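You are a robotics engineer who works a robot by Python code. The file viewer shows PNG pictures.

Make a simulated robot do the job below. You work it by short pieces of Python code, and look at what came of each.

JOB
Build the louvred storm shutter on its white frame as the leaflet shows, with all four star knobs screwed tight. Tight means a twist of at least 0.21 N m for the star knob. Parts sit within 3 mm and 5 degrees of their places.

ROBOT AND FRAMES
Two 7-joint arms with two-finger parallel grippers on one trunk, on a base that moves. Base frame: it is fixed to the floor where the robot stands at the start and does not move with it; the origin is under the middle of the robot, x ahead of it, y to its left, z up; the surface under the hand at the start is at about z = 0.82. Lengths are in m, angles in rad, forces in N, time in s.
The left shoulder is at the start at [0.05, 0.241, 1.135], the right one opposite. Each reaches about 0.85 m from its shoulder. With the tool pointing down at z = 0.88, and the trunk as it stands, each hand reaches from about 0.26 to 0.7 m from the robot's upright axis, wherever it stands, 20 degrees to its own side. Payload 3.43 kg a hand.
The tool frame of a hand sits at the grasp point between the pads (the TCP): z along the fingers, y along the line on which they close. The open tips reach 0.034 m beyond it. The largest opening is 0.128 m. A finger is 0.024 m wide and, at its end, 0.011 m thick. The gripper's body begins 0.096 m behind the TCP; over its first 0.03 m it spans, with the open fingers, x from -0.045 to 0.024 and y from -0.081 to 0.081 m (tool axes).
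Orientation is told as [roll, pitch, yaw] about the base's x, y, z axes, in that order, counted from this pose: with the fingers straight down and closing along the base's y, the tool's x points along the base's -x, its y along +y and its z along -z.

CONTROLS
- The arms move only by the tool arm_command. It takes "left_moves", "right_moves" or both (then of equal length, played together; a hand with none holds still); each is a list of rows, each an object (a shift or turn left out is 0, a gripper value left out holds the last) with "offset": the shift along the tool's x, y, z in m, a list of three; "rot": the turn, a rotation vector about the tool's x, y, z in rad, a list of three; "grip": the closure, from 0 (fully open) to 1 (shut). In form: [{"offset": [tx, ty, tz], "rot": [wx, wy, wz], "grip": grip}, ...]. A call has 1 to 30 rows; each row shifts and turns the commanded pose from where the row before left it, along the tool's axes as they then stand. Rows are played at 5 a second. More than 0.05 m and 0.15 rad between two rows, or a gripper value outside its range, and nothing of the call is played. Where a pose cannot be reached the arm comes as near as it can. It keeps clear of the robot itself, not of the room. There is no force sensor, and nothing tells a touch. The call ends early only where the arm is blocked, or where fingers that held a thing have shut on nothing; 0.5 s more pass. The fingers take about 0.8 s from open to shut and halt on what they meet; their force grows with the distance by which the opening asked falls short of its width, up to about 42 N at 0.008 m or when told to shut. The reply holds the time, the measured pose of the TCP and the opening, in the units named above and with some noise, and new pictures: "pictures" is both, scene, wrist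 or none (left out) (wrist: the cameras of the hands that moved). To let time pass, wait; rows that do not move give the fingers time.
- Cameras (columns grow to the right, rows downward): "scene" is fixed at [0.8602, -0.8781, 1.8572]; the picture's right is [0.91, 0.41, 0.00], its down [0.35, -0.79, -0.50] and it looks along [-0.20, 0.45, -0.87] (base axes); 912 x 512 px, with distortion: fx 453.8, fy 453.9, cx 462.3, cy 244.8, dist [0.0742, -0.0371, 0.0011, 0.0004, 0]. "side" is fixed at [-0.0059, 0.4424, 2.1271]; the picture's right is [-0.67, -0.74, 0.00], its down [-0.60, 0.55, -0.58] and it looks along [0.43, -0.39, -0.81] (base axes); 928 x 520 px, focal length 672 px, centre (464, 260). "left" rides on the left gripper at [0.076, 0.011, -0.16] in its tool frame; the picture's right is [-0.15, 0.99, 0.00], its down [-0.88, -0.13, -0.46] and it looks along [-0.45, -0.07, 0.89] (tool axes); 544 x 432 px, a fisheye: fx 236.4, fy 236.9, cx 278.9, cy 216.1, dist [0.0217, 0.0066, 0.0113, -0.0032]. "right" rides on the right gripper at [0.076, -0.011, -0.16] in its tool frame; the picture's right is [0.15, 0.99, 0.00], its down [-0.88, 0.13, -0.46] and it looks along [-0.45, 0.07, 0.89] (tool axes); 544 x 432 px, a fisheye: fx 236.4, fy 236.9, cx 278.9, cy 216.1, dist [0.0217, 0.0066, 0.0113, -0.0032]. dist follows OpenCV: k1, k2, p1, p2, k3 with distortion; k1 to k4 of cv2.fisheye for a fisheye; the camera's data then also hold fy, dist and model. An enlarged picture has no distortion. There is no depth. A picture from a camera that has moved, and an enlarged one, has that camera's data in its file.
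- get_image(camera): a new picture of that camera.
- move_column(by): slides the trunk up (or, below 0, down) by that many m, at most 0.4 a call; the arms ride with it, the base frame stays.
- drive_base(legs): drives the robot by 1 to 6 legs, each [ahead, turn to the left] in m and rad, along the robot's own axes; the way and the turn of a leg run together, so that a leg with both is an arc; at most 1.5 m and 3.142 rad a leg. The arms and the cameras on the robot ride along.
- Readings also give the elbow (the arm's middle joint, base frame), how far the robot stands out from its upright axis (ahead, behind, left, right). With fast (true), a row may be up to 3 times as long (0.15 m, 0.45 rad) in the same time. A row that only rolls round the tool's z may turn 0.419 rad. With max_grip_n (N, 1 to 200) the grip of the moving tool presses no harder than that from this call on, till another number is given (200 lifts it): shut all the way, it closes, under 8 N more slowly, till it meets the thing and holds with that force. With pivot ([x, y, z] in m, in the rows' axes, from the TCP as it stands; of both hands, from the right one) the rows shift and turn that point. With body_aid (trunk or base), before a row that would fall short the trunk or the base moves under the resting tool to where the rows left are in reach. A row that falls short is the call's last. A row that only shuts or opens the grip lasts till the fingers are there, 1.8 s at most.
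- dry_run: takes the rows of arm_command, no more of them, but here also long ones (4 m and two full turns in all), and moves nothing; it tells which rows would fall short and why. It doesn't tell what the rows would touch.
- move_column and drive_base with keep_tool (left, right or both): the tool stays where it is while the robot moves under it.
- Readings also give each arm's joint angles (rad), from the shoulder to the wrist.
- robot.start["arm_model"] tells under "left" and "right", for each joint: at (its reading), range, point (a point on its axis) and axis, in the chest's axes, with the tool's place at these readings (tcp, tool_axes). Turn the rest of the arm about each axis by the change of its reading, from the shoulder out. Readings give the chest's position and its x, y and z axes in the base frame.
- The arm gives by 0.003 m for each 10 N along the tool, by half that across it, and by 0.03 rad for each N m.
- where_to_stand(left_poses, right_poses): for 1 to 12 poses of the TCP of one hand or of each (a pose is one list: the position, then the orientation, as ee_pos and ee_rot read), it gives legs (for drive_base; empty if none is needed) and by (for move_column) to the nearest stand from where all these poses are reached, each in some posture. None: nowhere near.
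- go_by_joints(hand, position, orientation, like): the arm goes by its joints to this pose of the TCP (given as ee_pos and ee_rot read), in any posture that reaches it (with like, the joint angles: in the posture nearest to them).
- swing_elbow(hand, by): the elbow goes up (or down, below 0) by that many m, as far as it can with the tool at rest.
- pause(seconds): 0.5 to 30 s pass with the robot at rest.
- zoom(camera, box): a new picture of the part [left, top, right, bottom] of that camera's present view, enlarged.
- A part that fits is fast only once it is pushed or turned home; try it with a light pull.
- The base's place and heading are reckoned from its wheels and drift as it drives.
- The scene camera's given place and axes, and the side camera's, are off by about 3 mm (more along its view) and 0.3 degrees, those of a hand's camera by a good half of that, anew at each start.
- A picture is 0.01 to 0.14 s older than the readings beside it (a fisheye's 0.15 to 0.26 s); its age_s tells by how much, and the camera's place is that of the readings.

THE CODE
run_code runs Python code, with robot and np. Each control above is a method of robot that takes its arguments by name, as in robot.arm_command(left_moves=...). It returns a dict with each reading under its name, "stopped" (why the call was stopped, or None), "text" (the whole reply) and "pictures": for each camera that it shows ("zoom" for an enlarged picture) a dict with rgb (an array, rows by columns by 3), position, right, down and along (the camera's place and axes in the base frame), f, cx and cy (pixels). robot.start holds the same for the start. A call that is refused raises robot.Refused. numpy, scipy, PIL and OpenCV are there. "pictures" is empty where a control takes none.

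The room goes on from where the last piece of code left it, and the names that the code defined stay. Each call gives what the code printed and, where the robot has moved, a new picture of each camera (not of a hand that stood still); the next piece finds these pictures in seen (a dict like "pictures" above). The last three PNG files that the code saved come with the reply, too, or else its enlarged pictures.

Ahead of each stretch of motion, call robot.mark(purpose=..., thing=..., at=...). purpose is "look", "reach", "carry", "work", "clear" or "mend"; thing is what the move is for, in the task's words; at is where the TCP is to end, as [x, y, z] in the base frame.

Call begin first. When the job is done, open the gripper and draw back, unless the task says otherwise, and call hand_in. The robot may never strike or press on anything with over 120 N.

Request:
begin()

```text
The code runs in /workdir/runs/start0.
time: 0.0
left_ee_pos: [0.3729, -0.0209, 1.1311]
left_ee_rot: [0.0, 0.001, 0.0]
left_opening: 0.1281
left_joint angles: [2.126, 0.145, -1.482, 1.489, 2.114, -1.766, 1.424]
left_elbow: [0.3119, 0.266, 1.3]
right_ee_pos: [0.3518, -0.3674, 1.1839]
right_ee_rot: [0.001, -0.001, 0.0]
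right_opening: 0.1281
right_joint angles: [-0.131, 2.208, 0.611, 1.696, -0.857, 1.848, -2.667]
right_elbow: [0.0918, -0.4834, 1.3242]
trunk travel left (down, up): [-0.306, 0.095]
robot x, y, heading: [-0.0005, -0.0022, 0.001]
stands out: [0.417, 0.28, 0.322, 0.556]
chest position: [-0.0005, 0.0004, 1.1345]
chest axes: [[1.0, 0.0, 0.0], [0.0, 1.0, 0.0], [0.0, 0.0, 1.0]]
at 0 s; pictures: scene, right, left, side
```

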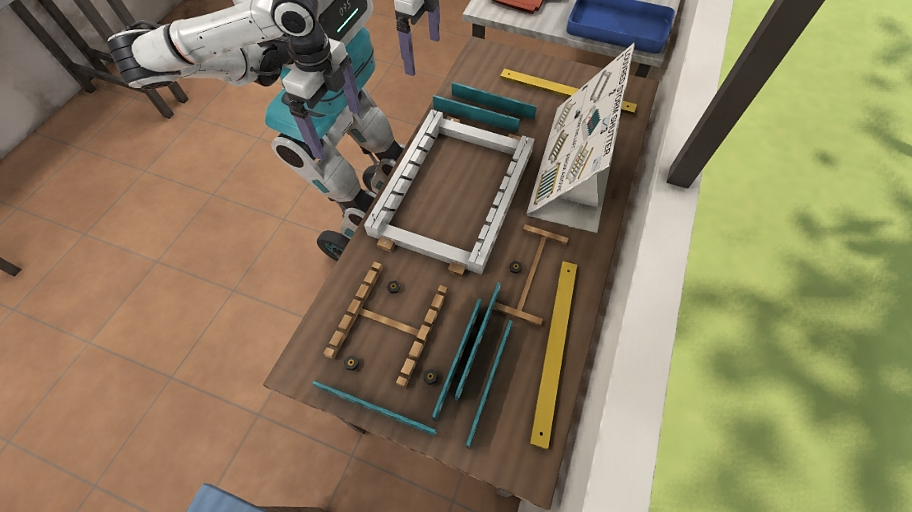

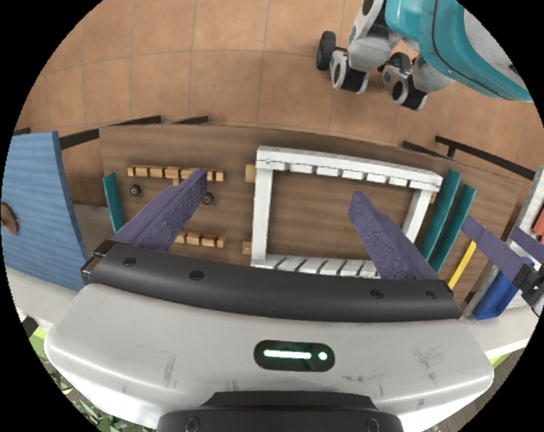

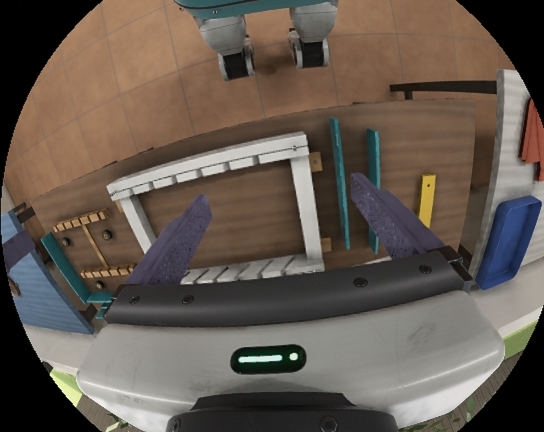

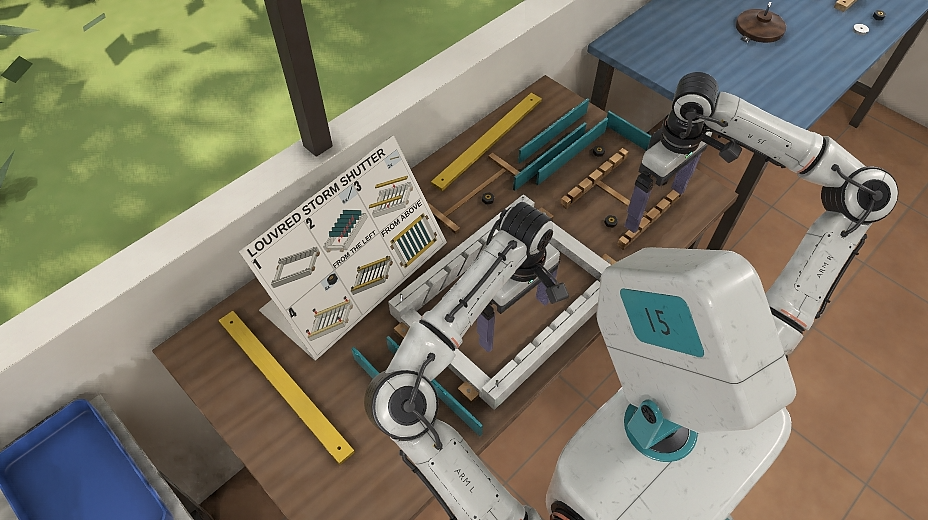

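```python
from PIL import Image
import cv2
def save(p,name):
    Image.fromarray(p['rgb'] if isinstance(p,dict) else p).save(name)
z=robot.zoom(camera='side',box=[230,125,460,370])
print(z['text'])
p=z['pictures']['zoom']; print({k:v for k,v in p.items() if k!='rgb'},p['rgb'].shape)
save(p,'a.png')
print(robot.start.keys())
print(robot.start['arm_model'])
```

```text
2.12 times; it has an f, cx and cy of its own
{'position': array([-0.0059,  0.4424,  2.1271]), 'right': array([-0.6721, -0.7404,  0.    ]), 'down': array([-0.603 ,  0.5474, -0.5802]), 'along': array([ 0.4296, -0.39  , -0.8145]), 'f': 1425.4, 'cx': 716.6, 'cy': 286.5, 'age_s': 0.088} (520, 928, 3)
dict_keys(['stopped', 'text', 'time', 'left_ee_pos', 'left_ee_rot', 'left_opening', 'left_joint angles', 'left_elbow', 'right_ee_pos', 'right_ee_rot', 'right_opening', 'right_joint angles', 'right_elbow', 'trunk travel left (down, up)', 'robot x, y, heading', 'stands out', 'chest position', 'chest axes', 'pictures', 'arm_model'])
{'left': {'at': [2.12529, 0.14434, -1.48161, 1.48842, 2.11359, -1.76558, 1.42384], 'range': [[-1.15192, 2.96706], [-0.40143, 2.56563], [-2.56563, 2.56563], [0.03491, 2.51327], [-2.86234, 2.86234], [-2.00713, 2.00713], [-3.00197, 3.00197]], 'point': [[0.05, 0.1767, 0.0], [0.05, 0.2411, 0.0], [0.1282, 0.2545, 0.0485], [0.3123, 0.266, 0.1646], [0.3428, 0.1773, 0.1933], [0.3721, -0.0207, 0.2327], [0.3721, -0.0207, 0.1777]], 'axis': [[0.0, -1.0, 0.0], [-0.5266, 0.0, 0.8501], [-0.8413, -0.1438, -0.5211], [0.5353, -0.0881, -0.84], [-0.1438, 0.9705, -0.1934], [-0.9892, -0.1466, -0.0001], [-0.0001, -0.0002, 1.0]], 'slides': [False, False, False, False, False, False, False], 'tcp': [0.3721, -0.0206, -0.0033], 'tool_axes': [[-1.0, -0.0001, -0.0001], [-0.0001, 1.0, 0.0002], [0.0001, 0.0002, -1.0]]}, 'right':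 {'at': [-0.13055, 2.20819, 0.61156, 1.69576, -0.85661, 1.84865, -2.66686], 'range': [[-1.15192, 2.96706], [-0.40143, 2.56563], [-2.56563, 2.56563], [0.03491, 2.51327], [-2.86234, 2.86234], [-2.00713, 2.00713], [-3.00197, 3.00197]], 'point': [[0.05, -0.1768, 0.0], [0.05, -0.2412, 0.0], [0.0572, -0.3159, 0.0549], [0.0915, -0.4834, 0.1899], [0.1773, -0.4564, 0.2289], [0.3518, -0.3668, 0.2849], [0.3518, -0.3668, 0.2299]], 'axis': [[0.0, -1.0, 0.0], [-0.9915, 0.0, 0.1302], [0.0775, -0.8036, 0.59], [-0.4835, 0.4873, 0.7272], [0.8555, 0.4391, 0.2746], [-0.4569, 0.8895, 0.0009], [-0.0001, 0.0009, -1.0]], 'slides': [False, False, False, False, False, False, False], 'tcp': [0.3518, -0.3666, 0.0489], 'tool_axes': [[-1.0, 0.0002, 0.0001], [0.0002, 1.0, 0.0009], [-0.0001, 0.0009, -1.0]]}}
at 0 s; pictures: a.png
```

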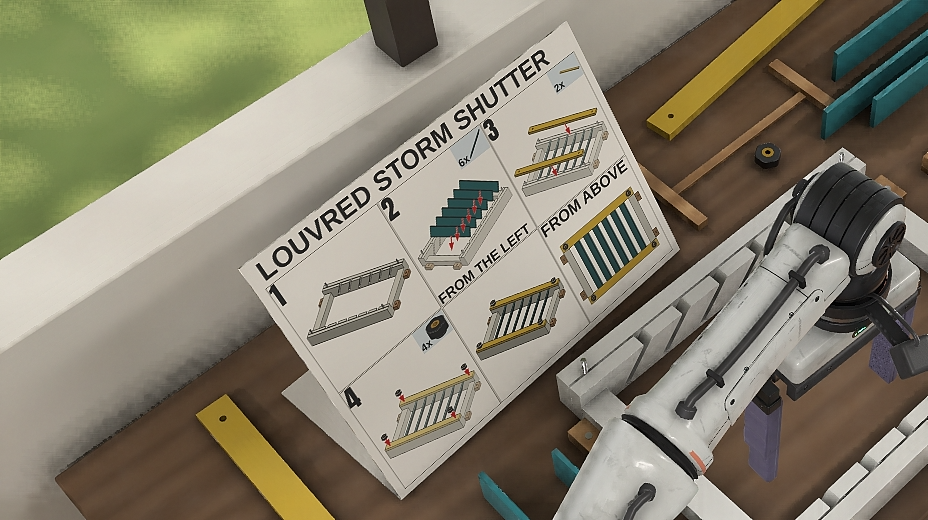

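```python
def zoom(cam,box,name=None):
    p=robot.zoom(camera=cam,box=[float(b) for b in box])['pictures']['zoom']
    if name: save(p,name)
    return p
za=zoom('side',[300,170,410,255],'a.png')
zb=zoom('side',[345,195,455,295],'b.png')
zc=zoom('side',[260,245,380,345],'c.png')
```

```text
at 0 s; pictures: a.png, b.png, c.png
```

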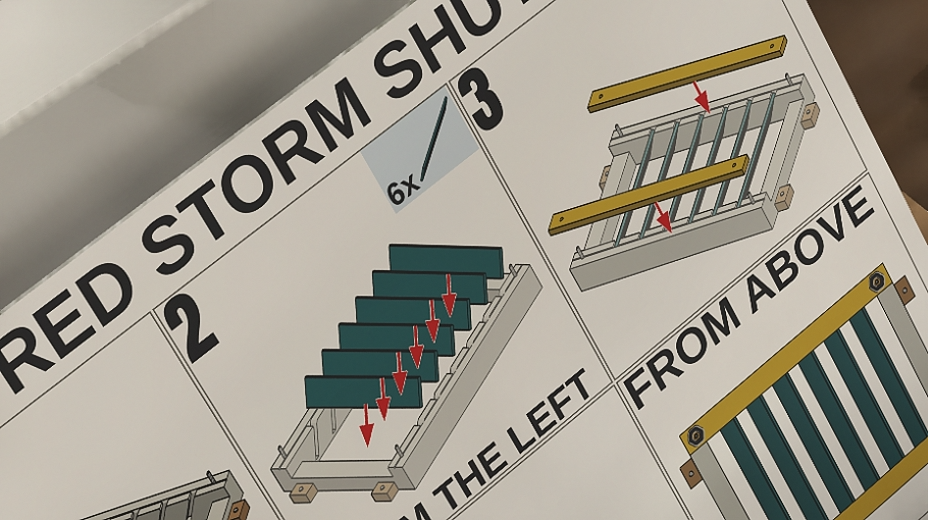

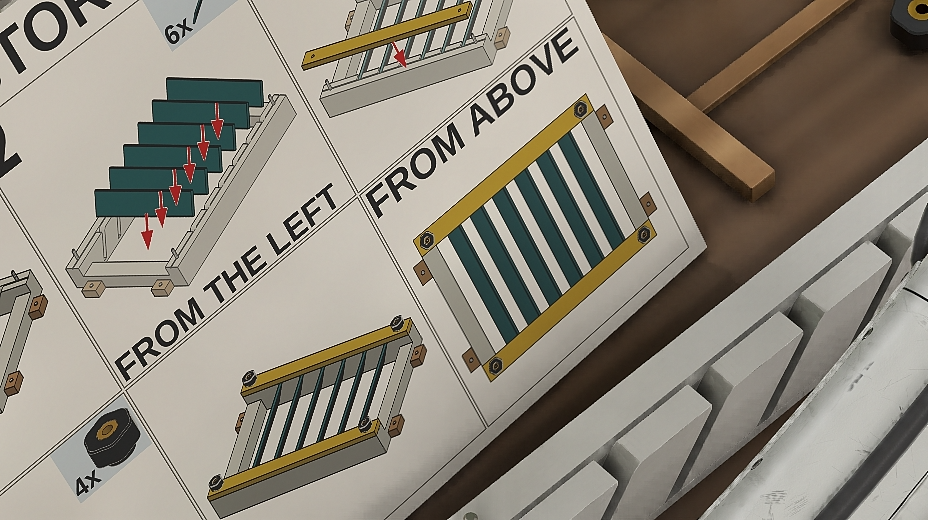

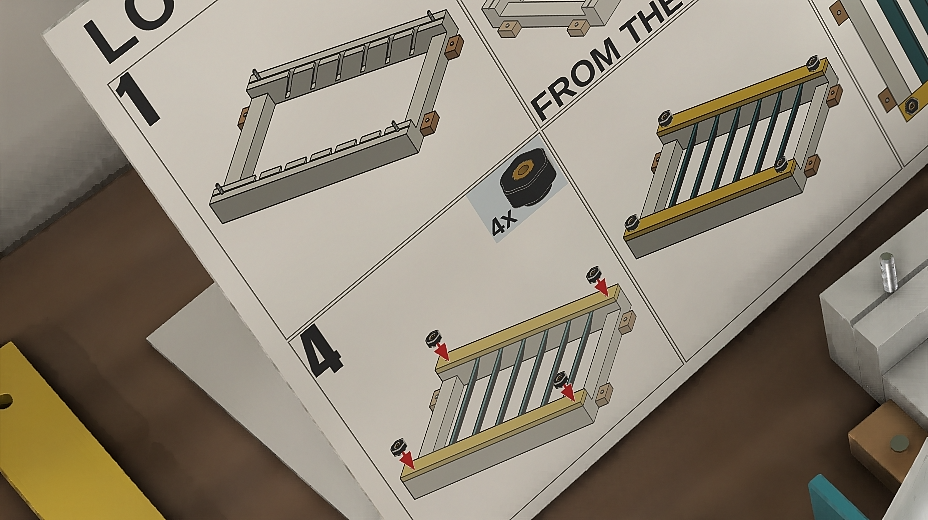

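```python
za=zoom('scene',[350,90,560,290],'a.png')
zb=zoom('scene',[290,240,600,460],'b.png')
zc=zoom('scene',[420,50,660,190],'c.png')
```

```text
at 0 s; pictures: a.png, b.png, c.png
```

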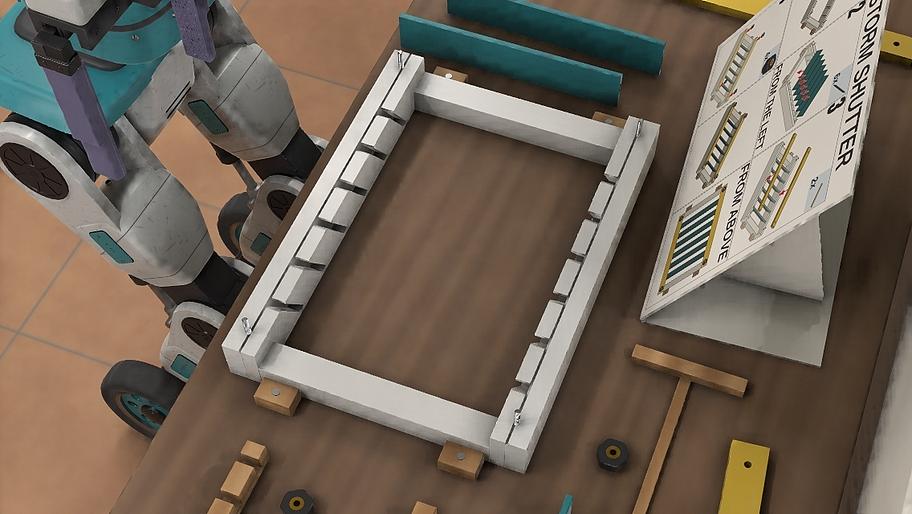

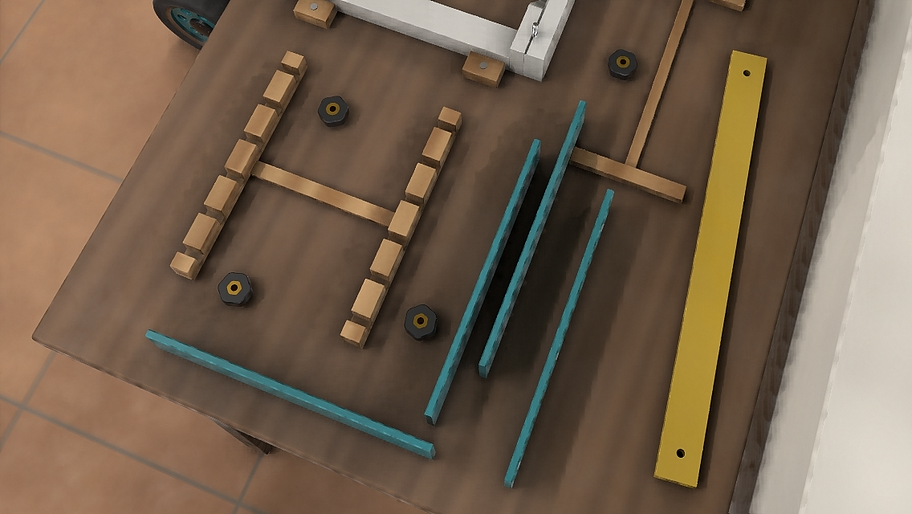

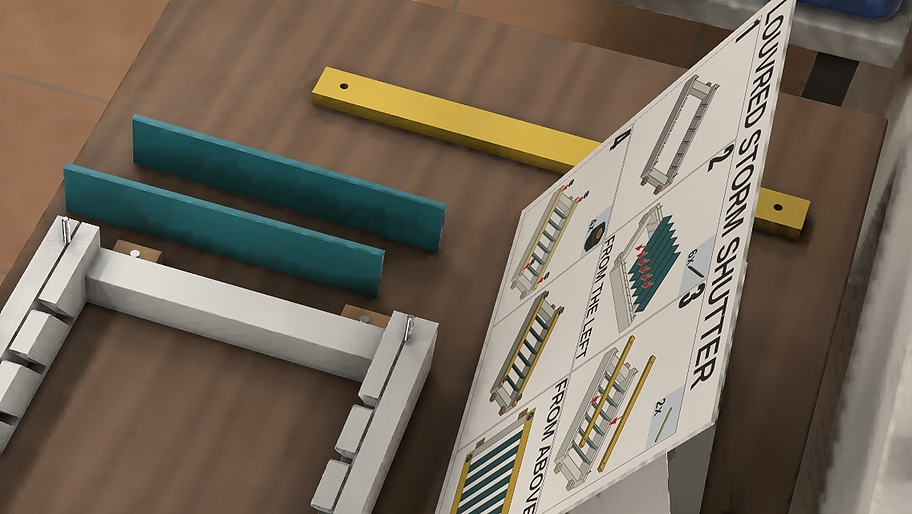

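```python
from scipy.spatial.transform import Rotation as Rot
from scipy.optimize import least_squares
np.set_printoptions(precision=4,suppress=True,linewidth=160)
def Rc(p): 
    R=np.stack([p['right'],p['down'],p['along']],1).astype(float)
    U,_,Vt=np.linalg.svd(R); return U@Vt
def ray(p,u,v):
    d=Rc(p)@np.array([(u-p['cx'])/p['f'],(v-p['cy'])/p['f'],1.0]); return np.array(p['position'],float),d/np.linalg.norm(d)
def hit(p,u,v,z):
    o,d=ray(p,u,v); return o+d*(z-o[2])/d[2]
def proj(p,X):
    c=(np.atleast_2d(X)-p['position'])@Rc(p)
    return np.squeeze(np.stack([p['f']*c[:,0]/c[:,2]+p['cx'],p['f']*c[:,1]/c[:,2]+p['cy']],1))
def tri(obs):
    A=np.zeros((3,3));b=np.zeros(3);rs=[]
    for p,u,v in obs:
        o,d=ray(p,u,v);M=np.eye(3)-np.outer(d,d);A+=M;b+=M@o;rs.append((M,o))
    X=np.linalg.solve(A,b)
    return X,[round(float(np.linalg.norm(M@(X-o))),4) for M,o in rs]
Z={}
Z['s1']=zoom('side',[370,260,525,347],'a.png')
Z['s2']=zoom('side',[420,330,575,417],'b.png')
Z['s3']=zoom('side',[470,180,625,267],'c.png')
for k in robot.start['pictures']: print(k,{a:b for a,b in robot.start['pictures'][k].items() if a!='rgb'})
```

```text
scene {'position': array([ 0.8602, -0.8781,  1.8572]), 'right': array([0.9133, 0.4074, 0.    ]), 'down': array([ 0.3539, -0.7935, -0.4951]), 'along': array([-0.2017,  0.4522, -0.8688]), 'f': 453.8, 'cx': 462.3, 'cy': 244.8, 'fy': 453.9, 'dist': array([ 0.0742, -0.0371,  0.0011,  0.0004,  0.    ]), 'model': 'radial', 'age_s': 0.073}
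right {'position': array([ 0.2775, -0.379 ,  1.3437]), 'right': array([-0.1461,  0.9893,  0.0005]), 'down': array([0.88  , 0.1297, 0.4568]), 'along': array([ 0.4518,  0.0671, -0.8896]), 'f': 236.4, 'cx': 278.9, 'cy': 216.1, 'fy': 236.9, 'dist': array([ 0.0217,  0.0066,  0.0113, -0.0032]), 'model': 'fisheye', 'age_s': 0.158}
left {'position': array([ 0.2963, -0.0096,  1.2901]), 'right': array([0.1456, 0.9893, 0.0003]), 'down': array([ 0.8801, -0.1297,  0.4566]), 'along': array([ 0.4519, -0.0662, -0.8896]), 'f': 236.4, 'cx': 278.9, 'cy': 216.1, 'fy': 236.9, 'dist': array([ 0.0217,  0.0066,  0.0113, -0.0032]), 'model': 'fisheye', 'age_s': 0.251}
side {'position': array([-0.0059,  0.4424,  2.1271]), 'right': array([-0.6721, -0.7404,  0.    ]), 'down': array([-0.603 ,  0.5474, -0.5802]), 'along': array([ 0.4296, -0.39  , -0.8145]), 'f': 671.6, 'cx': 464.0, 'cy': 260.0, 'age_s': 0.088}
at 0 s; pictures: a.png, b.png, c.png
```

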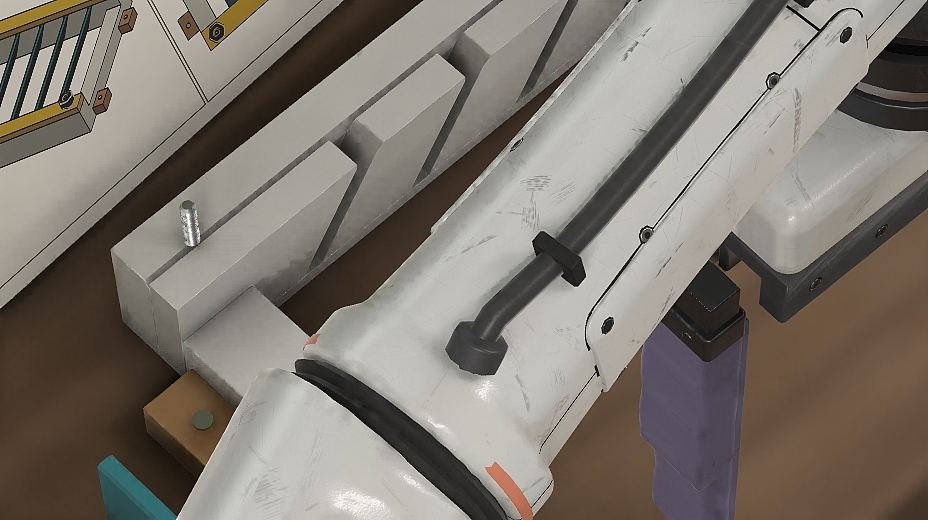

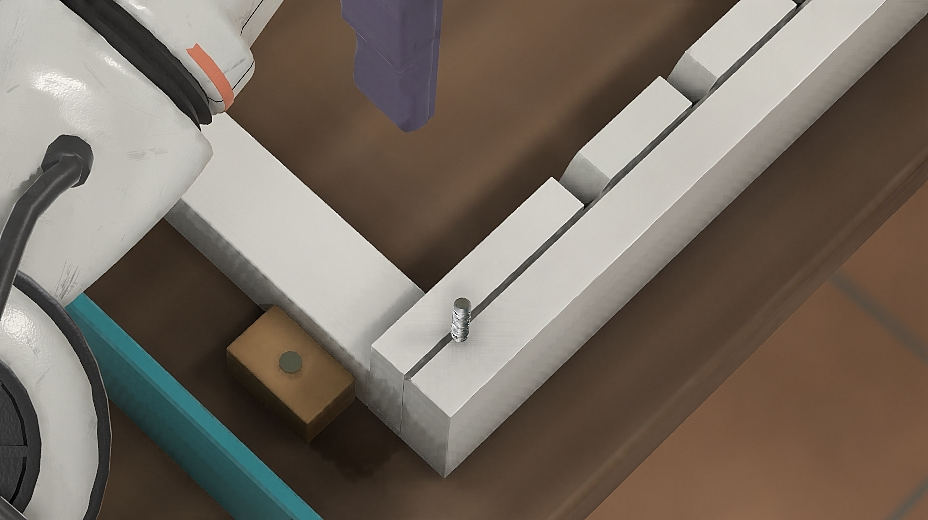

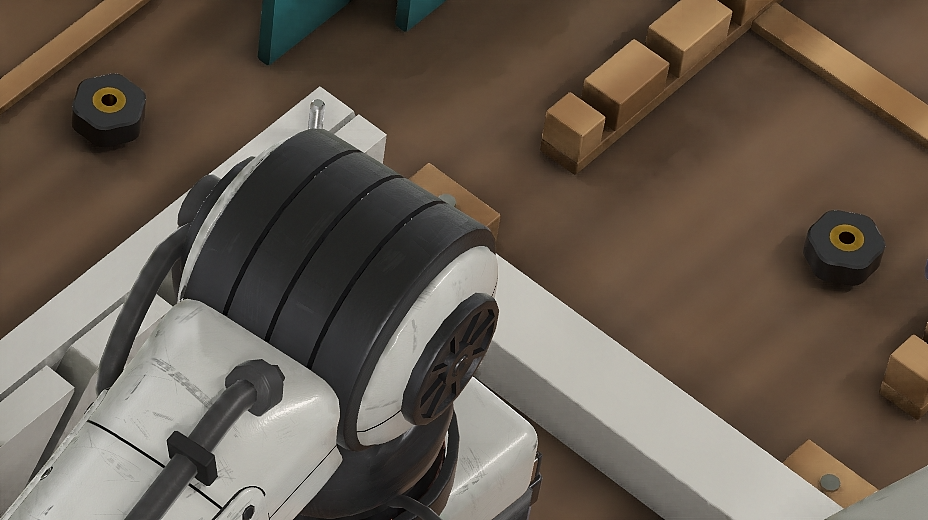

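```python
Z['r1']=zoom('right',[240,225,400,300],'a.png')
Z['l1']=zoom('left',[170,215,340,300],'b.png')
Z['l2']=zoom('left',[230,100,400,270],'c.png')
for k in ['r1','l1','l2']: print(k,{a:b for a,b in Z[k].items() if a!='rgb'},Z[k]['rgb'].shape)
```

```text
r1 {'position': array([ 0.2775, -0.379 ,  1.3437]), 'right': array([-0.1461,  0.9893,  0.0005]), 'down': array([0.88  , 0.1297, 0.4568]), 'along': array([ 0.4518,  0.0671, -0.8896]), 'f': 719.3, 'cx': 124.2, 'cy': 113.2, 'age_s': 0.158} (544, 544, 3)
l1 {'position': array([ 0.2963, -0.0096,  1.2901]), 'right': array([0.1456, 0.9893, 0.0003]), 'down': array([ 0.8801, -0.1297,  0.4566]), 'along': array([ 0.4519, -0.0662, -0.8896]), 'f': 688.6, 'cx': 354.6, 'cy': 137.0, 'age_s': 0.251} (544, 544, 3)
l2 {'position': array([ 0.2963, -0.0096,  1.2901]), 'right': array([0.1456, 0.9893, 0.0003]), 'down': array([ 0.8801, -0.1297,  0.4566]), 'along': array([ 0.4519, -0.0662, -0.8896]), 'f': 651.3, 'cx': 147.7, 'cy': 379.2, 'age_s': 0.251} (544, 544, 3)
at 0 s; pictures: a.png, b.png, c.png
```

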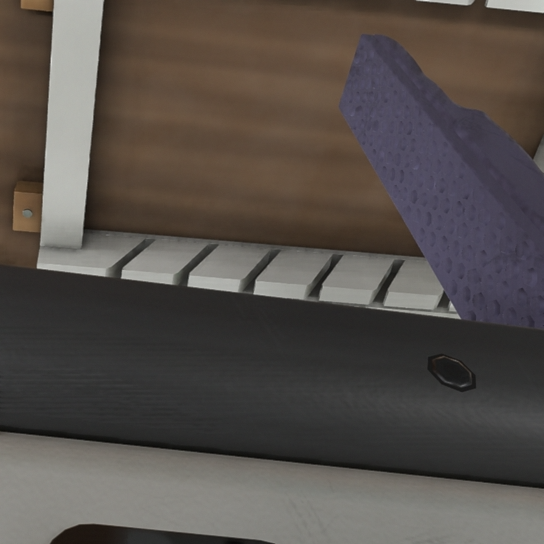

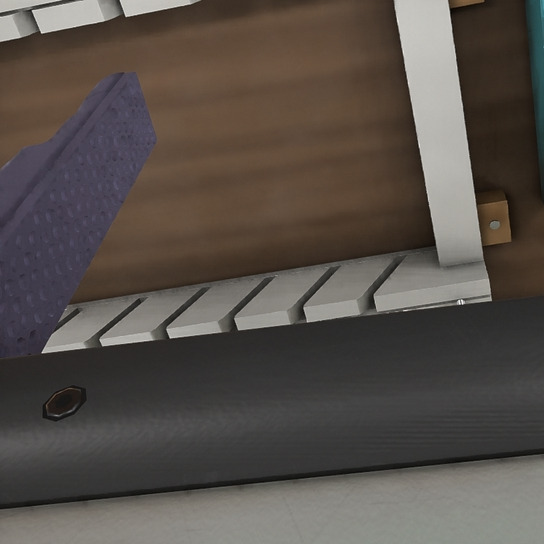

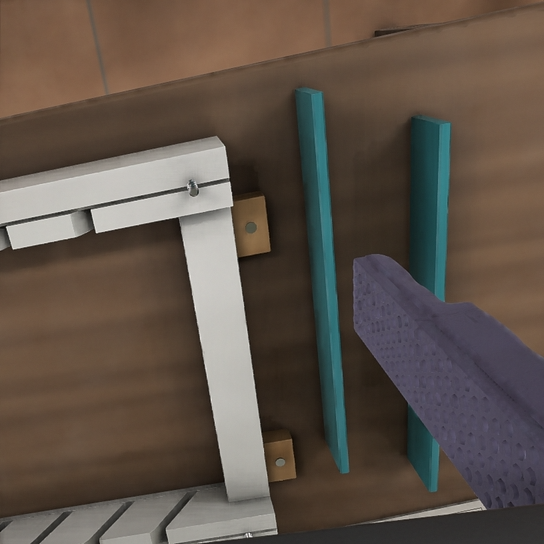

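```python
def zc(cam,u,v,k=6,name=None):
    W,H={'scene':(912,512),'side':(928,520),'left':(544,432),'right':(544,432)}[cam]
    w,h=W/k/2,H/k/2
    if cam in('left','right'): h=w
    return zoom(cam,[max(0,u-w),max(0,v-h),min(W,u+w),min(H,v+h)],name)
Z['c1']=zc('scene',485,120,6,'a.png')
Z['c2']=zc('scene',430,240,6,'b.png')
Z['c3']=zc('scene',455,180,6,'c.png')
```

```text
at 0 s; pictures: a.png, b.png, c.png
```

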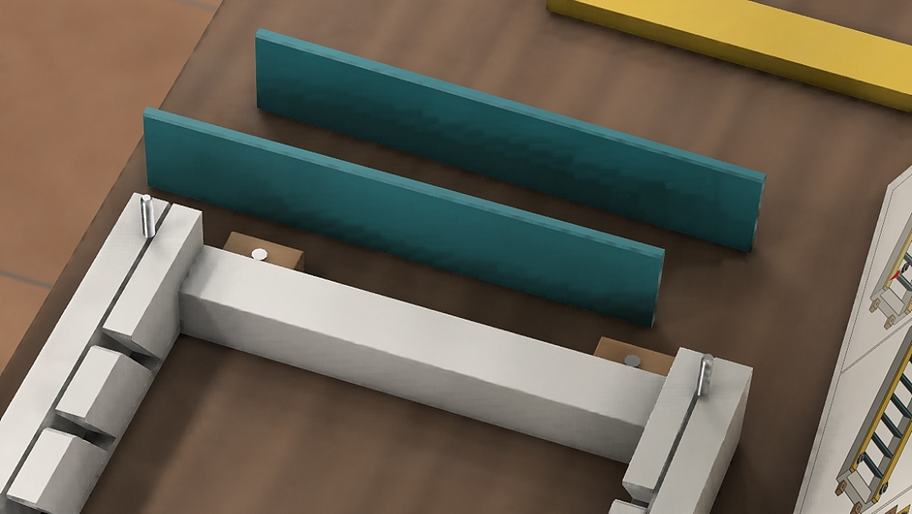

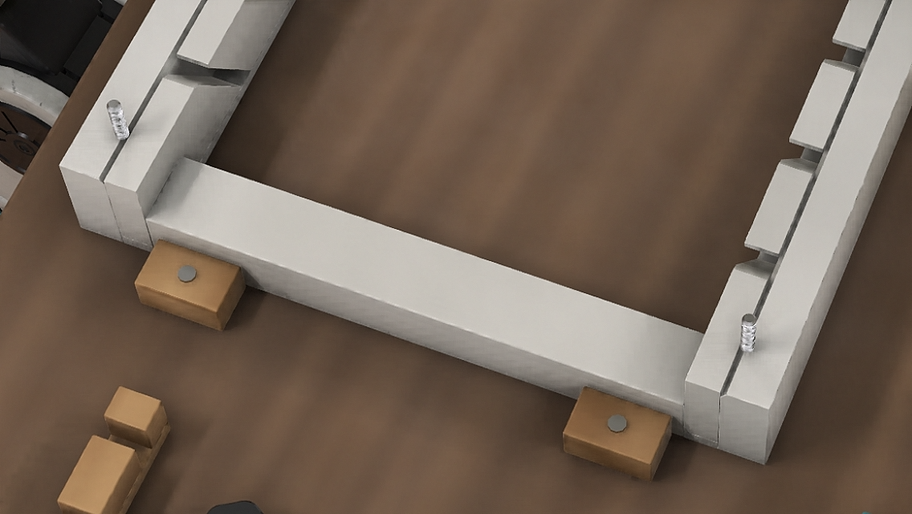

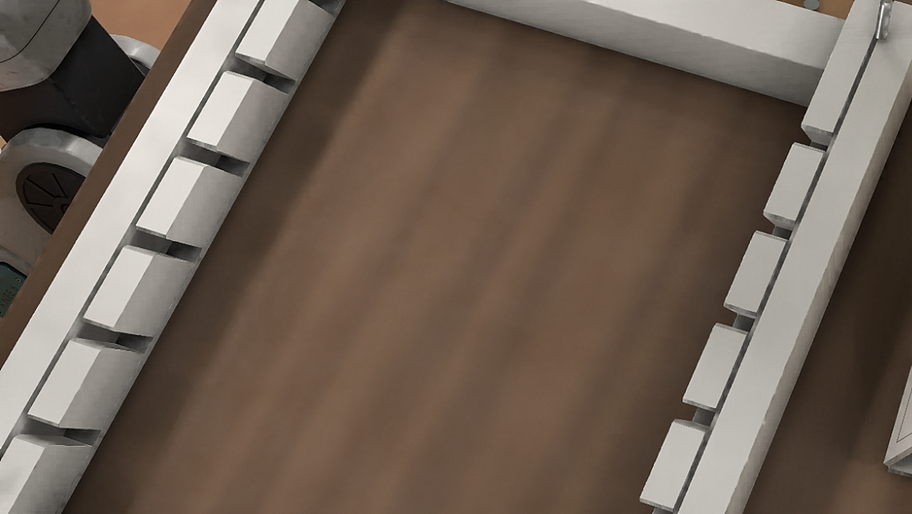

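```python
F={
'studNL':[('s2',461,303),('c1',146,198)],
'studNLb':[('s2',460,338),('c1',151,235)],
'studFL':[('s1',187,205),('c1',707,357)],
'studFLb':[('s1',192,243),('c1',702,393)],
'studFR':[('s3',317,104),('c2',749,319)],
'clNL':[('s2',290,362),('c1',259,254),('l2',251,227)],
'clFL':[('s1',203,419),('c1',633,360),('l2',280,462)],
'clNR':[('s3',830,482),('c2',187,272)],
'clFR':[('c2',617,423),('r1',27,213)],
'cNL':[('s2',450,417),('c1',134,193),('l2',225,148)],
'cNLi':[('s2',372,344),('c1',202,211),('l2',232,206)],
'cFL':[('s1',112,247),('c1',752,368)],
'cFLi':[('s1',179,309),('c1',680,348)],
'cFR':[('s3',320,86),('c2',770,409)],
'cFRi':[('s3',387,133),('c2',686,381)],
}
for k,o in F.items(): print(k,*tri([(Z[a],u,v) for a,u,v in o]))
def tri2(k,idx): return tri([(Z[F[k][i][0]],*F[k][i][1:]) for i in idx])
for k in ['clNL','clFL','cNL']:
    print(k,tri2(k,[0,1]),tri2(k,[1,2]),tri2(k,[0,2]))
```

```text
studNL [0.3781 0.0013 0.8955] [0.0027, 0.0027]
studNLb [0.3778 0.002  0.8702] [0.0017, 0.0017]
studFL [0.6634 0.0146 0.8975] [0.0034, 0.0034]
studFLb [0.6635 0.0152 0.8723] [0.0029, 0.0029]
studFR [ 0.682  -0.3758  0.8987] [0.0019, 0.0019]
clNL [0.4187 0.0425 0.8392] [0.003, 0.0034, 0.0028]
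clFL [0.618  0.0516 0.8405] [0.0034, 0.0033, 0.0029]
clNR [ 0.4414 -0.4238  0.8421] [0.0009, 0.0009]
clFR [ 0.6392 -0.4108  0.838 ] [0.0026, 0.0026]
cNL [0.3584 0.0262 0.871 ] [0.0022, 0.0036, 0.003]
cNLi [0.3946 0.0277 0.8717] [0.0025, 0.003, 0.0026]
cFL [0.6805 0.0385 0.8741] [0.0033, 0.0033]
cFLi [0.6442 0.0368 0.8733] [0.0029, 0.0029]
cFR [ 0.7013 -0.3988  0.8757] [0.0015, 0.0015]
cFRi [ 0.6652 -0.401   0.8758] [0.0014, 0.0014]
clNL (array([0.4194, 0.0406, 0.8394]), [0.0027, 0.0027]) (array([0.4171, 0.0439, 0.8361]), [0.0024, 0.0024]) (array([0.4174, 0.0444, 0.8477]), [0.0015, 0.0015])
clFL (array([0.6187, 0.0496, 0.8413]), [0.0029, 0.0029]) (array([0.6167, 0.0529, 0.8382]), [0.0023, 0.0023]) (array([0.6174, 0.053 , 0.8441]), [0.0025, 0.0025])
cNL (array([0.3586, 0.0242, 0.871 ]), [0.0025, 0.0025]) (array([0.357 , 0.0276, 0.868 ]), [0.0028, 0.0028]) (array([0.3577, 0.0284, 0.8801]), [0.0003, 0.0003])
at 0 s; pictures: none, as the robot has not moved
```

```python
for i in range(3):
    r=robot.get_image(camera='right')
    print(r.keys(), r['text']); p=r['pictures']['right']; print(p['position'],p['right'],p['along'])
print([m for m in dir(robot) if not m.startswith('_')])
print(robot.dry_run(left_moves=[{'offset':[0,0,0.1]}]))
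```

```text
dict_keys(['stopped', 'text', 'taken', 'pictures']) taken
[ 0.2775 -0.379   1.3437] [-0.1461  0.9893  0.0005] [ 0.4518  0.0671 -0.8896]
dict_keys(['stopped', 'text', 'taken', 'pictures']) taken
[ 0.2775 -0.379   1.3437] [-0.1461  0.9893  0.0005] [ 0.4518  0.0671 -0.8896]
dict_keys(['stopped', 'text', 'taken', 'pictures']) taken
[ 0.2775 -0.379   1.3437] [-0.1461  0.9893  0.0005] [ 0.4518  0.0671 -0.8896]
['Refused', 'start']
{'stopped': None, 'text': 'every row is in reach', 'every row is in reach': '', 'pictures': {}}
at 0 s; pictures: scene, side
```

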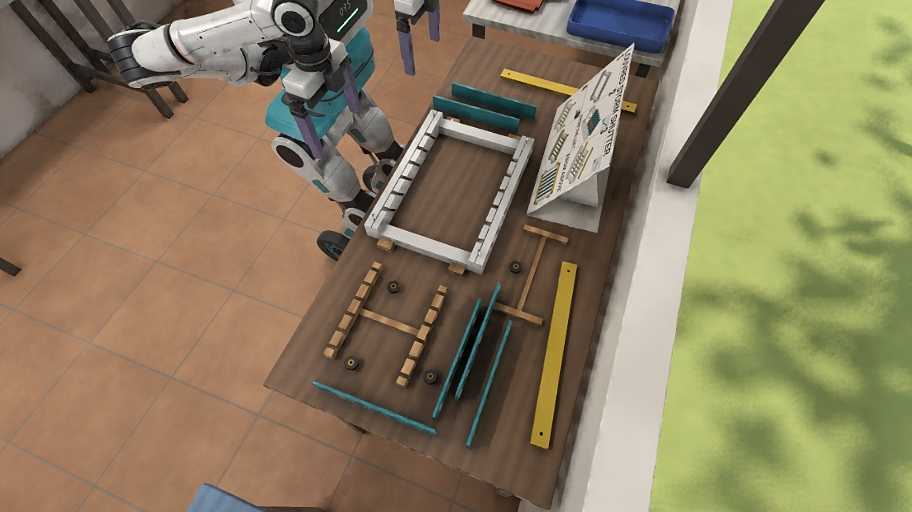

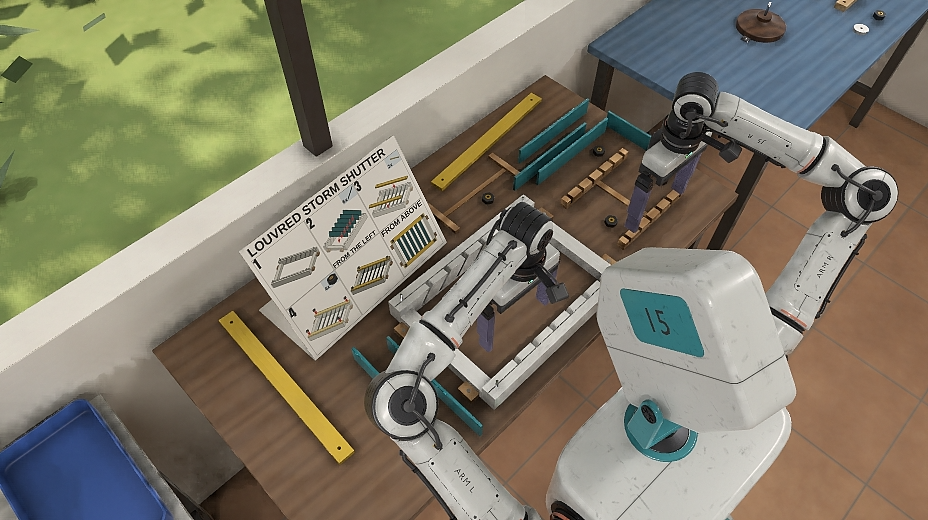

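```python
Z['s4']=zc('side',585,135,6,'a.png')
Z['s5']=zc('side',495,175,6,'b.png')
Z['s6']=zc('side',520,115,6,'c.png')
```

```text
at 0 s; pictures: a.png, b.png, c.png
```

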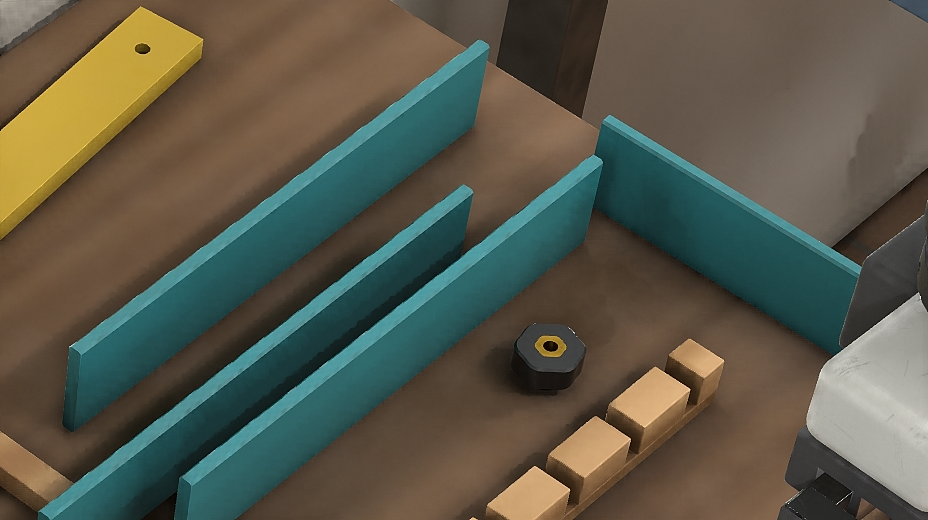

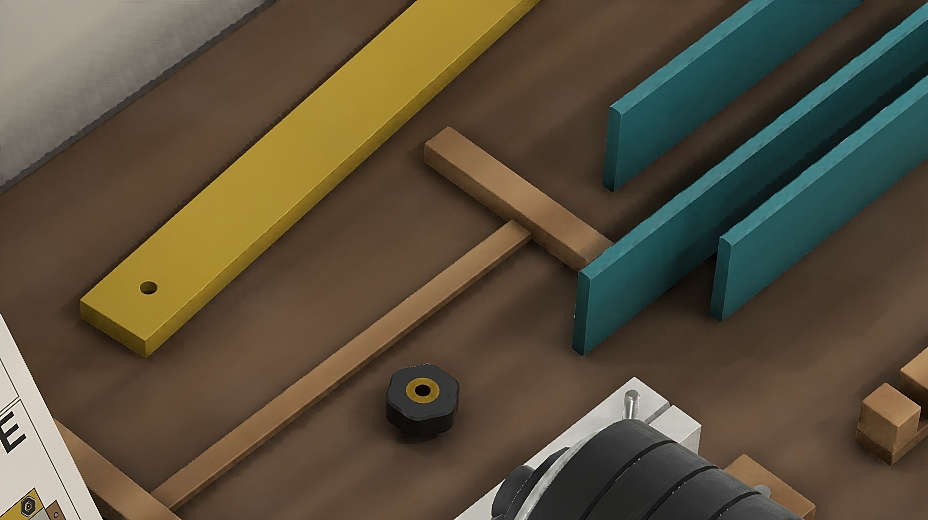

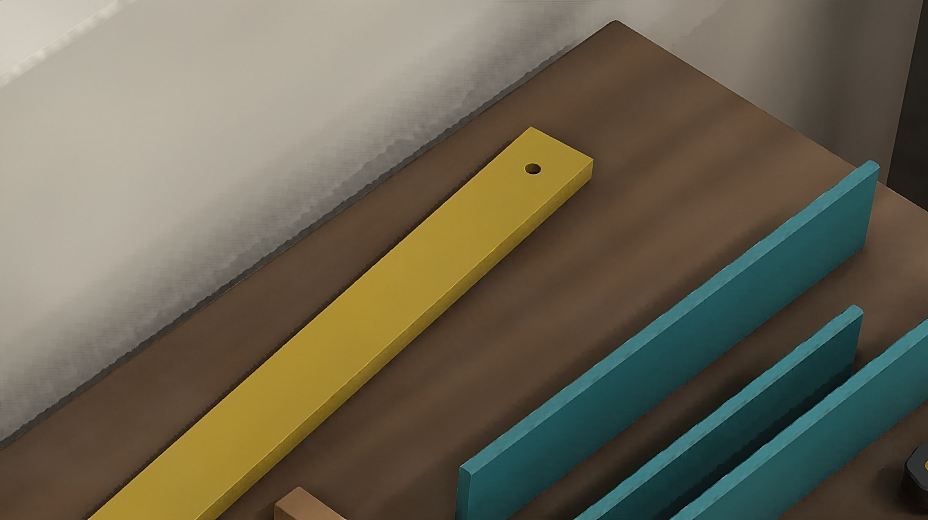

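```python
Z['c4']=zc('scene',378,397,6,'a.png')
Z['c5']=zc('scene',490,410,6,'b.png')
Z['c6']=zc('scene',515,290,6,'c.png')
```

```text
at 0 s; pictures: a.png, b.png, c.png
```

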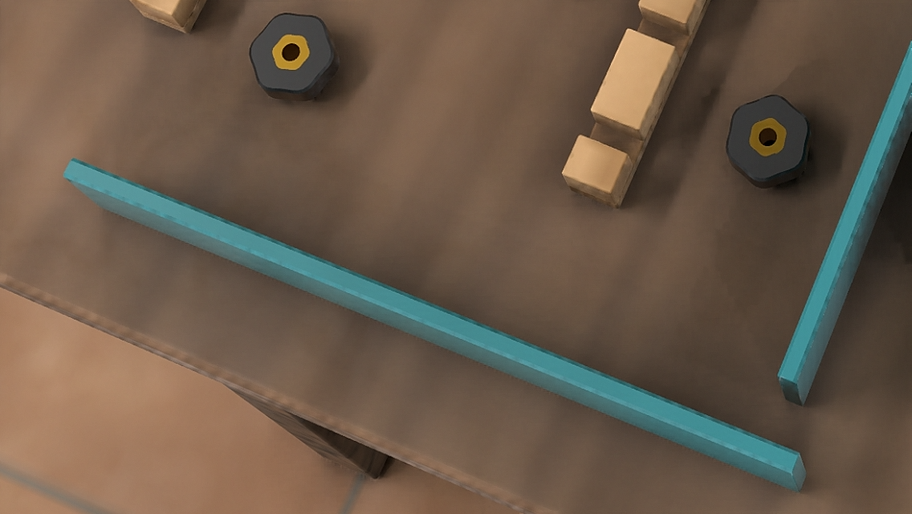

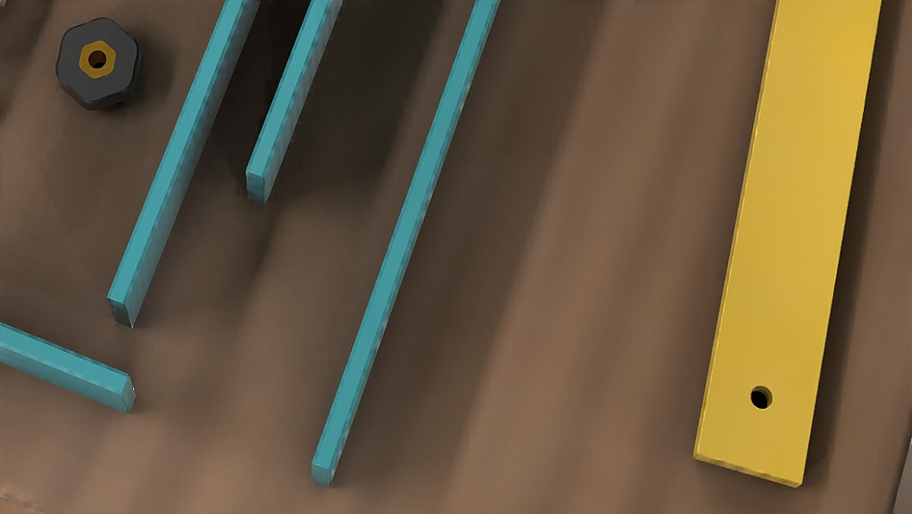

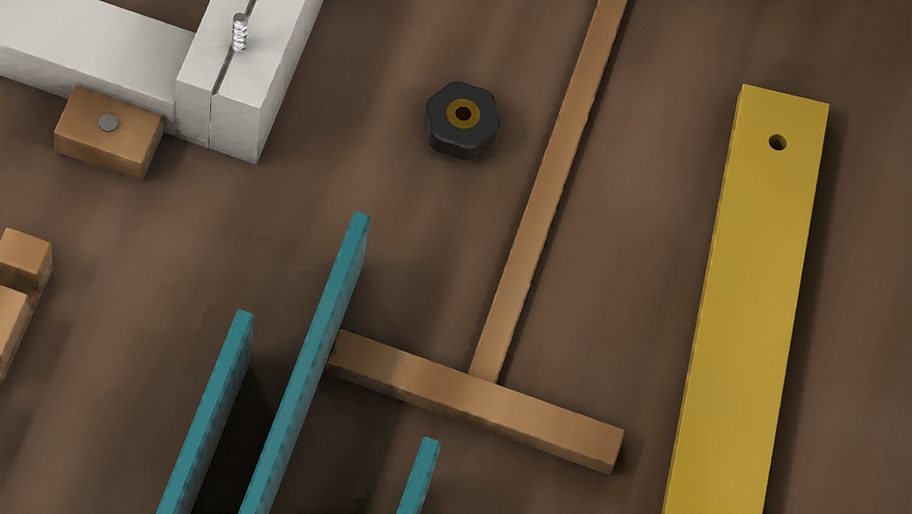

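```python
Z['s7']=zc('side',290,340,6,'a.png')
Z['s8']=zc('side',412,435,6,'b.png')
Z['c7']=zc('scene',570,95,6,'c.png')
```

```text
at 0 s; pictures: a.png, b.png, c.png
```

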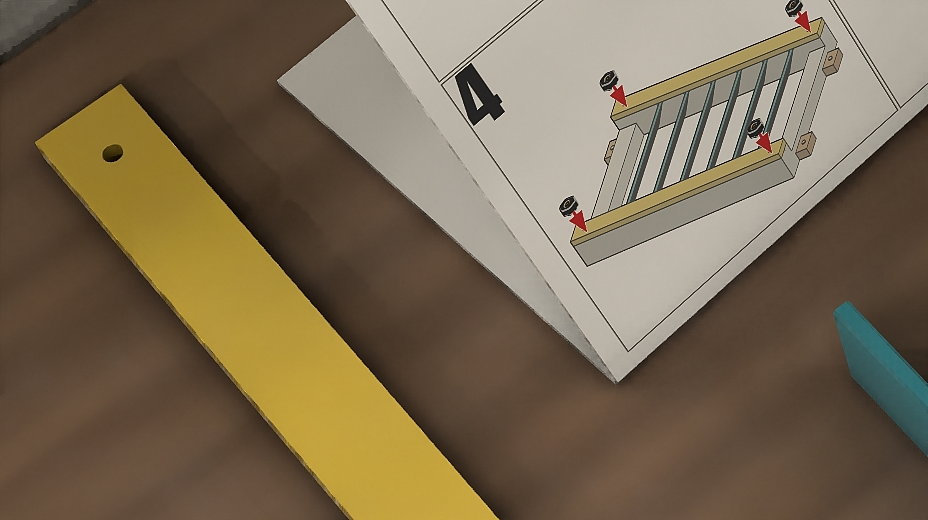

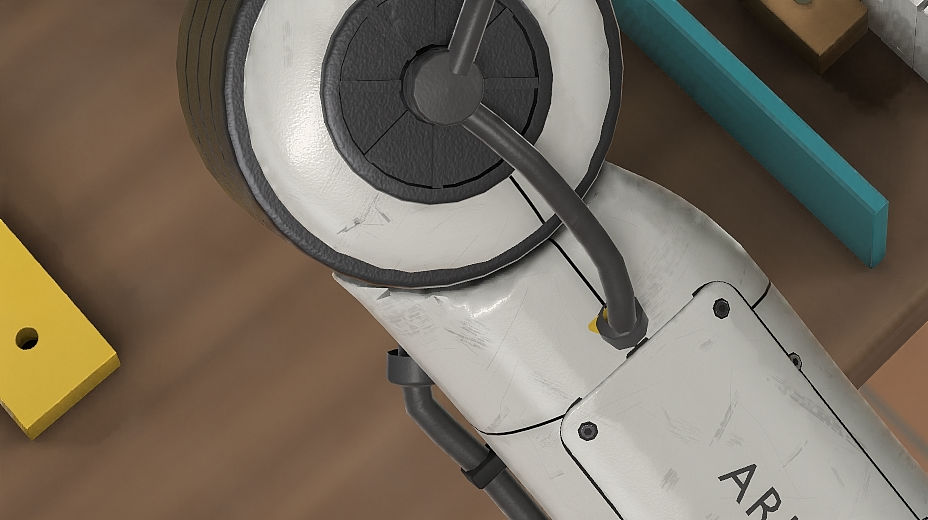

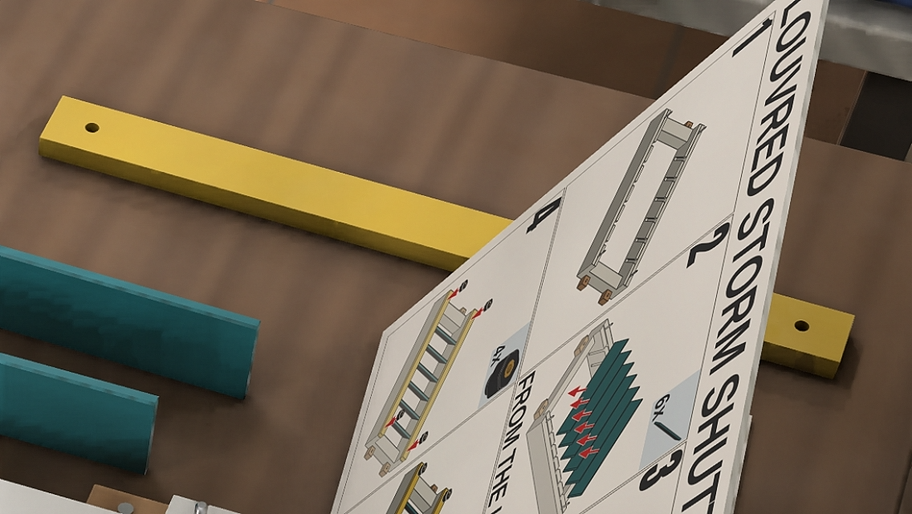

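```python
LM={k:tri([(Z[a],u,v) for a,u,v in F[k]])[0] for k in ['clNL','clFL','clNR','clFR','studNL','studFL','studFR']}
LM['studNR']=hit(Z['c2'],114,106,0.897)
for k,o in {'bRa':[('s5',149,288),('c6',777,142)],'bRb':[('s6',532,168),('c5',761,397)],'bLa':[('s8',27,339),('c7',92,127)],'bLb':[('s7',113,153),('c7',802,325)],
 'k1':[('s5',423,390),('c6',463,113)],'k3':[('s4',550,346),('c4',768,137)]}.items():
    LM[k]=tri([(Z[a],u,v) for a,u,v in o])[0]
LM['k2']=hit(Z['s3'],846,237,LM['k1'][2]); LM['k4']=hit(Z['c4'],291,52,LM['k1'][2])
for k in LM: print(k,LM[k])
SZ={'scene':(912,512),'side':(928,520),'left':(544,432),'right':(544,432)}
def projfull(p,X):
    c=(np.asarray(X)-p['position'])@Rc(p)
    m=p.get('model')
    if m=='fisheye':
        r=np.hypot(c[0],c[1]);th=np.arctan2(r,c[2]);k=p['dist'];td=th*(1+k[0]*th**2+k[1]*th**4+k[2]*th**6+k[3]*th**8)
        return np.array([p['f']*td*c[0]/r+p['cx'],p['fy']*td*c[1]/r+p['cy']]),th
    x,y=c[0]/c[2],c[1]/c[2];th=np.arctan(np.hypot(x,y))
    if m=='radial':
        k1,k2,p1,p2,k3=p['dist'];r2=x*x+y*y;s=1+k1*r2+k2*r2*r2
        x,y=x*s+2*p1*x*y+p2*(r2+2*x*x),y*s+p1*(r2+2*y*y)+2*p2*x*y
    return np.array([p['f']*x+p['cx'],p.get('fy',p['f'])*y+p['cy']]),th
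def full(cam): return robot.get_image(camera=cam)['pictures'][cam]
def zat(cam,X,k=6,name=None,pf=None):
    pf=pf or full(cam)
    (u,v),th=projfull(pf,X);W,H=SZ[cam]
    if not(3<u<W-3 and 3<v<H-3) or th>1.1: return None
    p=zc(cam,u,v,k,name);p['cam']=cam
    return p
def crop(p,uv,r=30,s=3):
    M=np.array([[s,0,-s*uv[0]+r*s],[0,s,-s*uv[1]+r*s]],float)
    return cv2.warpAffine(np.ascontiguousarray(p['rgb']),M,(int(2*r*s),int(2*r*s)),flags=cv2.INTER_CUBIC)
def montage(tiles,n=5):
    h,w=tiles[0].shape[:2];rows=(len(tiles)+n-1)//n
    out=np.zeros((rows*h,n*w,3),np.uint8)
    for i,t in enumerate(tiles): out[i//n*h:(i//n+1)*h,i%n*w:(i%n+1)*w]=t
    return out
V0={}
for cam,nm in [('left','a.png'),('right','b.png')]:
    pf=full(cam);T=[]
    for k,X in LM.items():
        p=zat(cam,X,pf=pf)
        if p is None: continue
        V0[cam,k]=p
        t=crop(p,proj(p,X));cv2.putText(t,k,(2,14),0,0.5,(255,0,0),1);cv2.drawMarker(t,(90,90),(255,0,0),0,8);T.append(t)
    save(montage(T),nm)
```

```text
clNL [0.4187 0.0425 0.8392]
clFL [0.618  0.0516 0.8405]
clNR [ 0.4414 -0.4238  0.8421]
clFR [ 0.6392 -0.4108  0.838 ]
studNL [0.3781 0.0013 0.8955]
studFL [0.6634 0.0146 0.8975]
studFR [ 0.682  -0.3758  0.8987]
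studNR [ 0.3964 -0.3905  0.897 ]
bRa [ 0.8976 -0.3061  0.8369]
bRb [ 0.9564 -0.6909  0.8401]
bLa [0.5019 0.3094 0.8316]
bLb [0.8922 0.3173 0.8345]
k1 [ 0.7737 -0.35    0.8427]
k3 [ 0.6962 -0.6818  0.8436]
k2 [ 0.5185 -0.5221  0.8427]
k4 [ 0.5208 -0.7258  0.8427]
at 0 s; pictures: a.png, b.png
```

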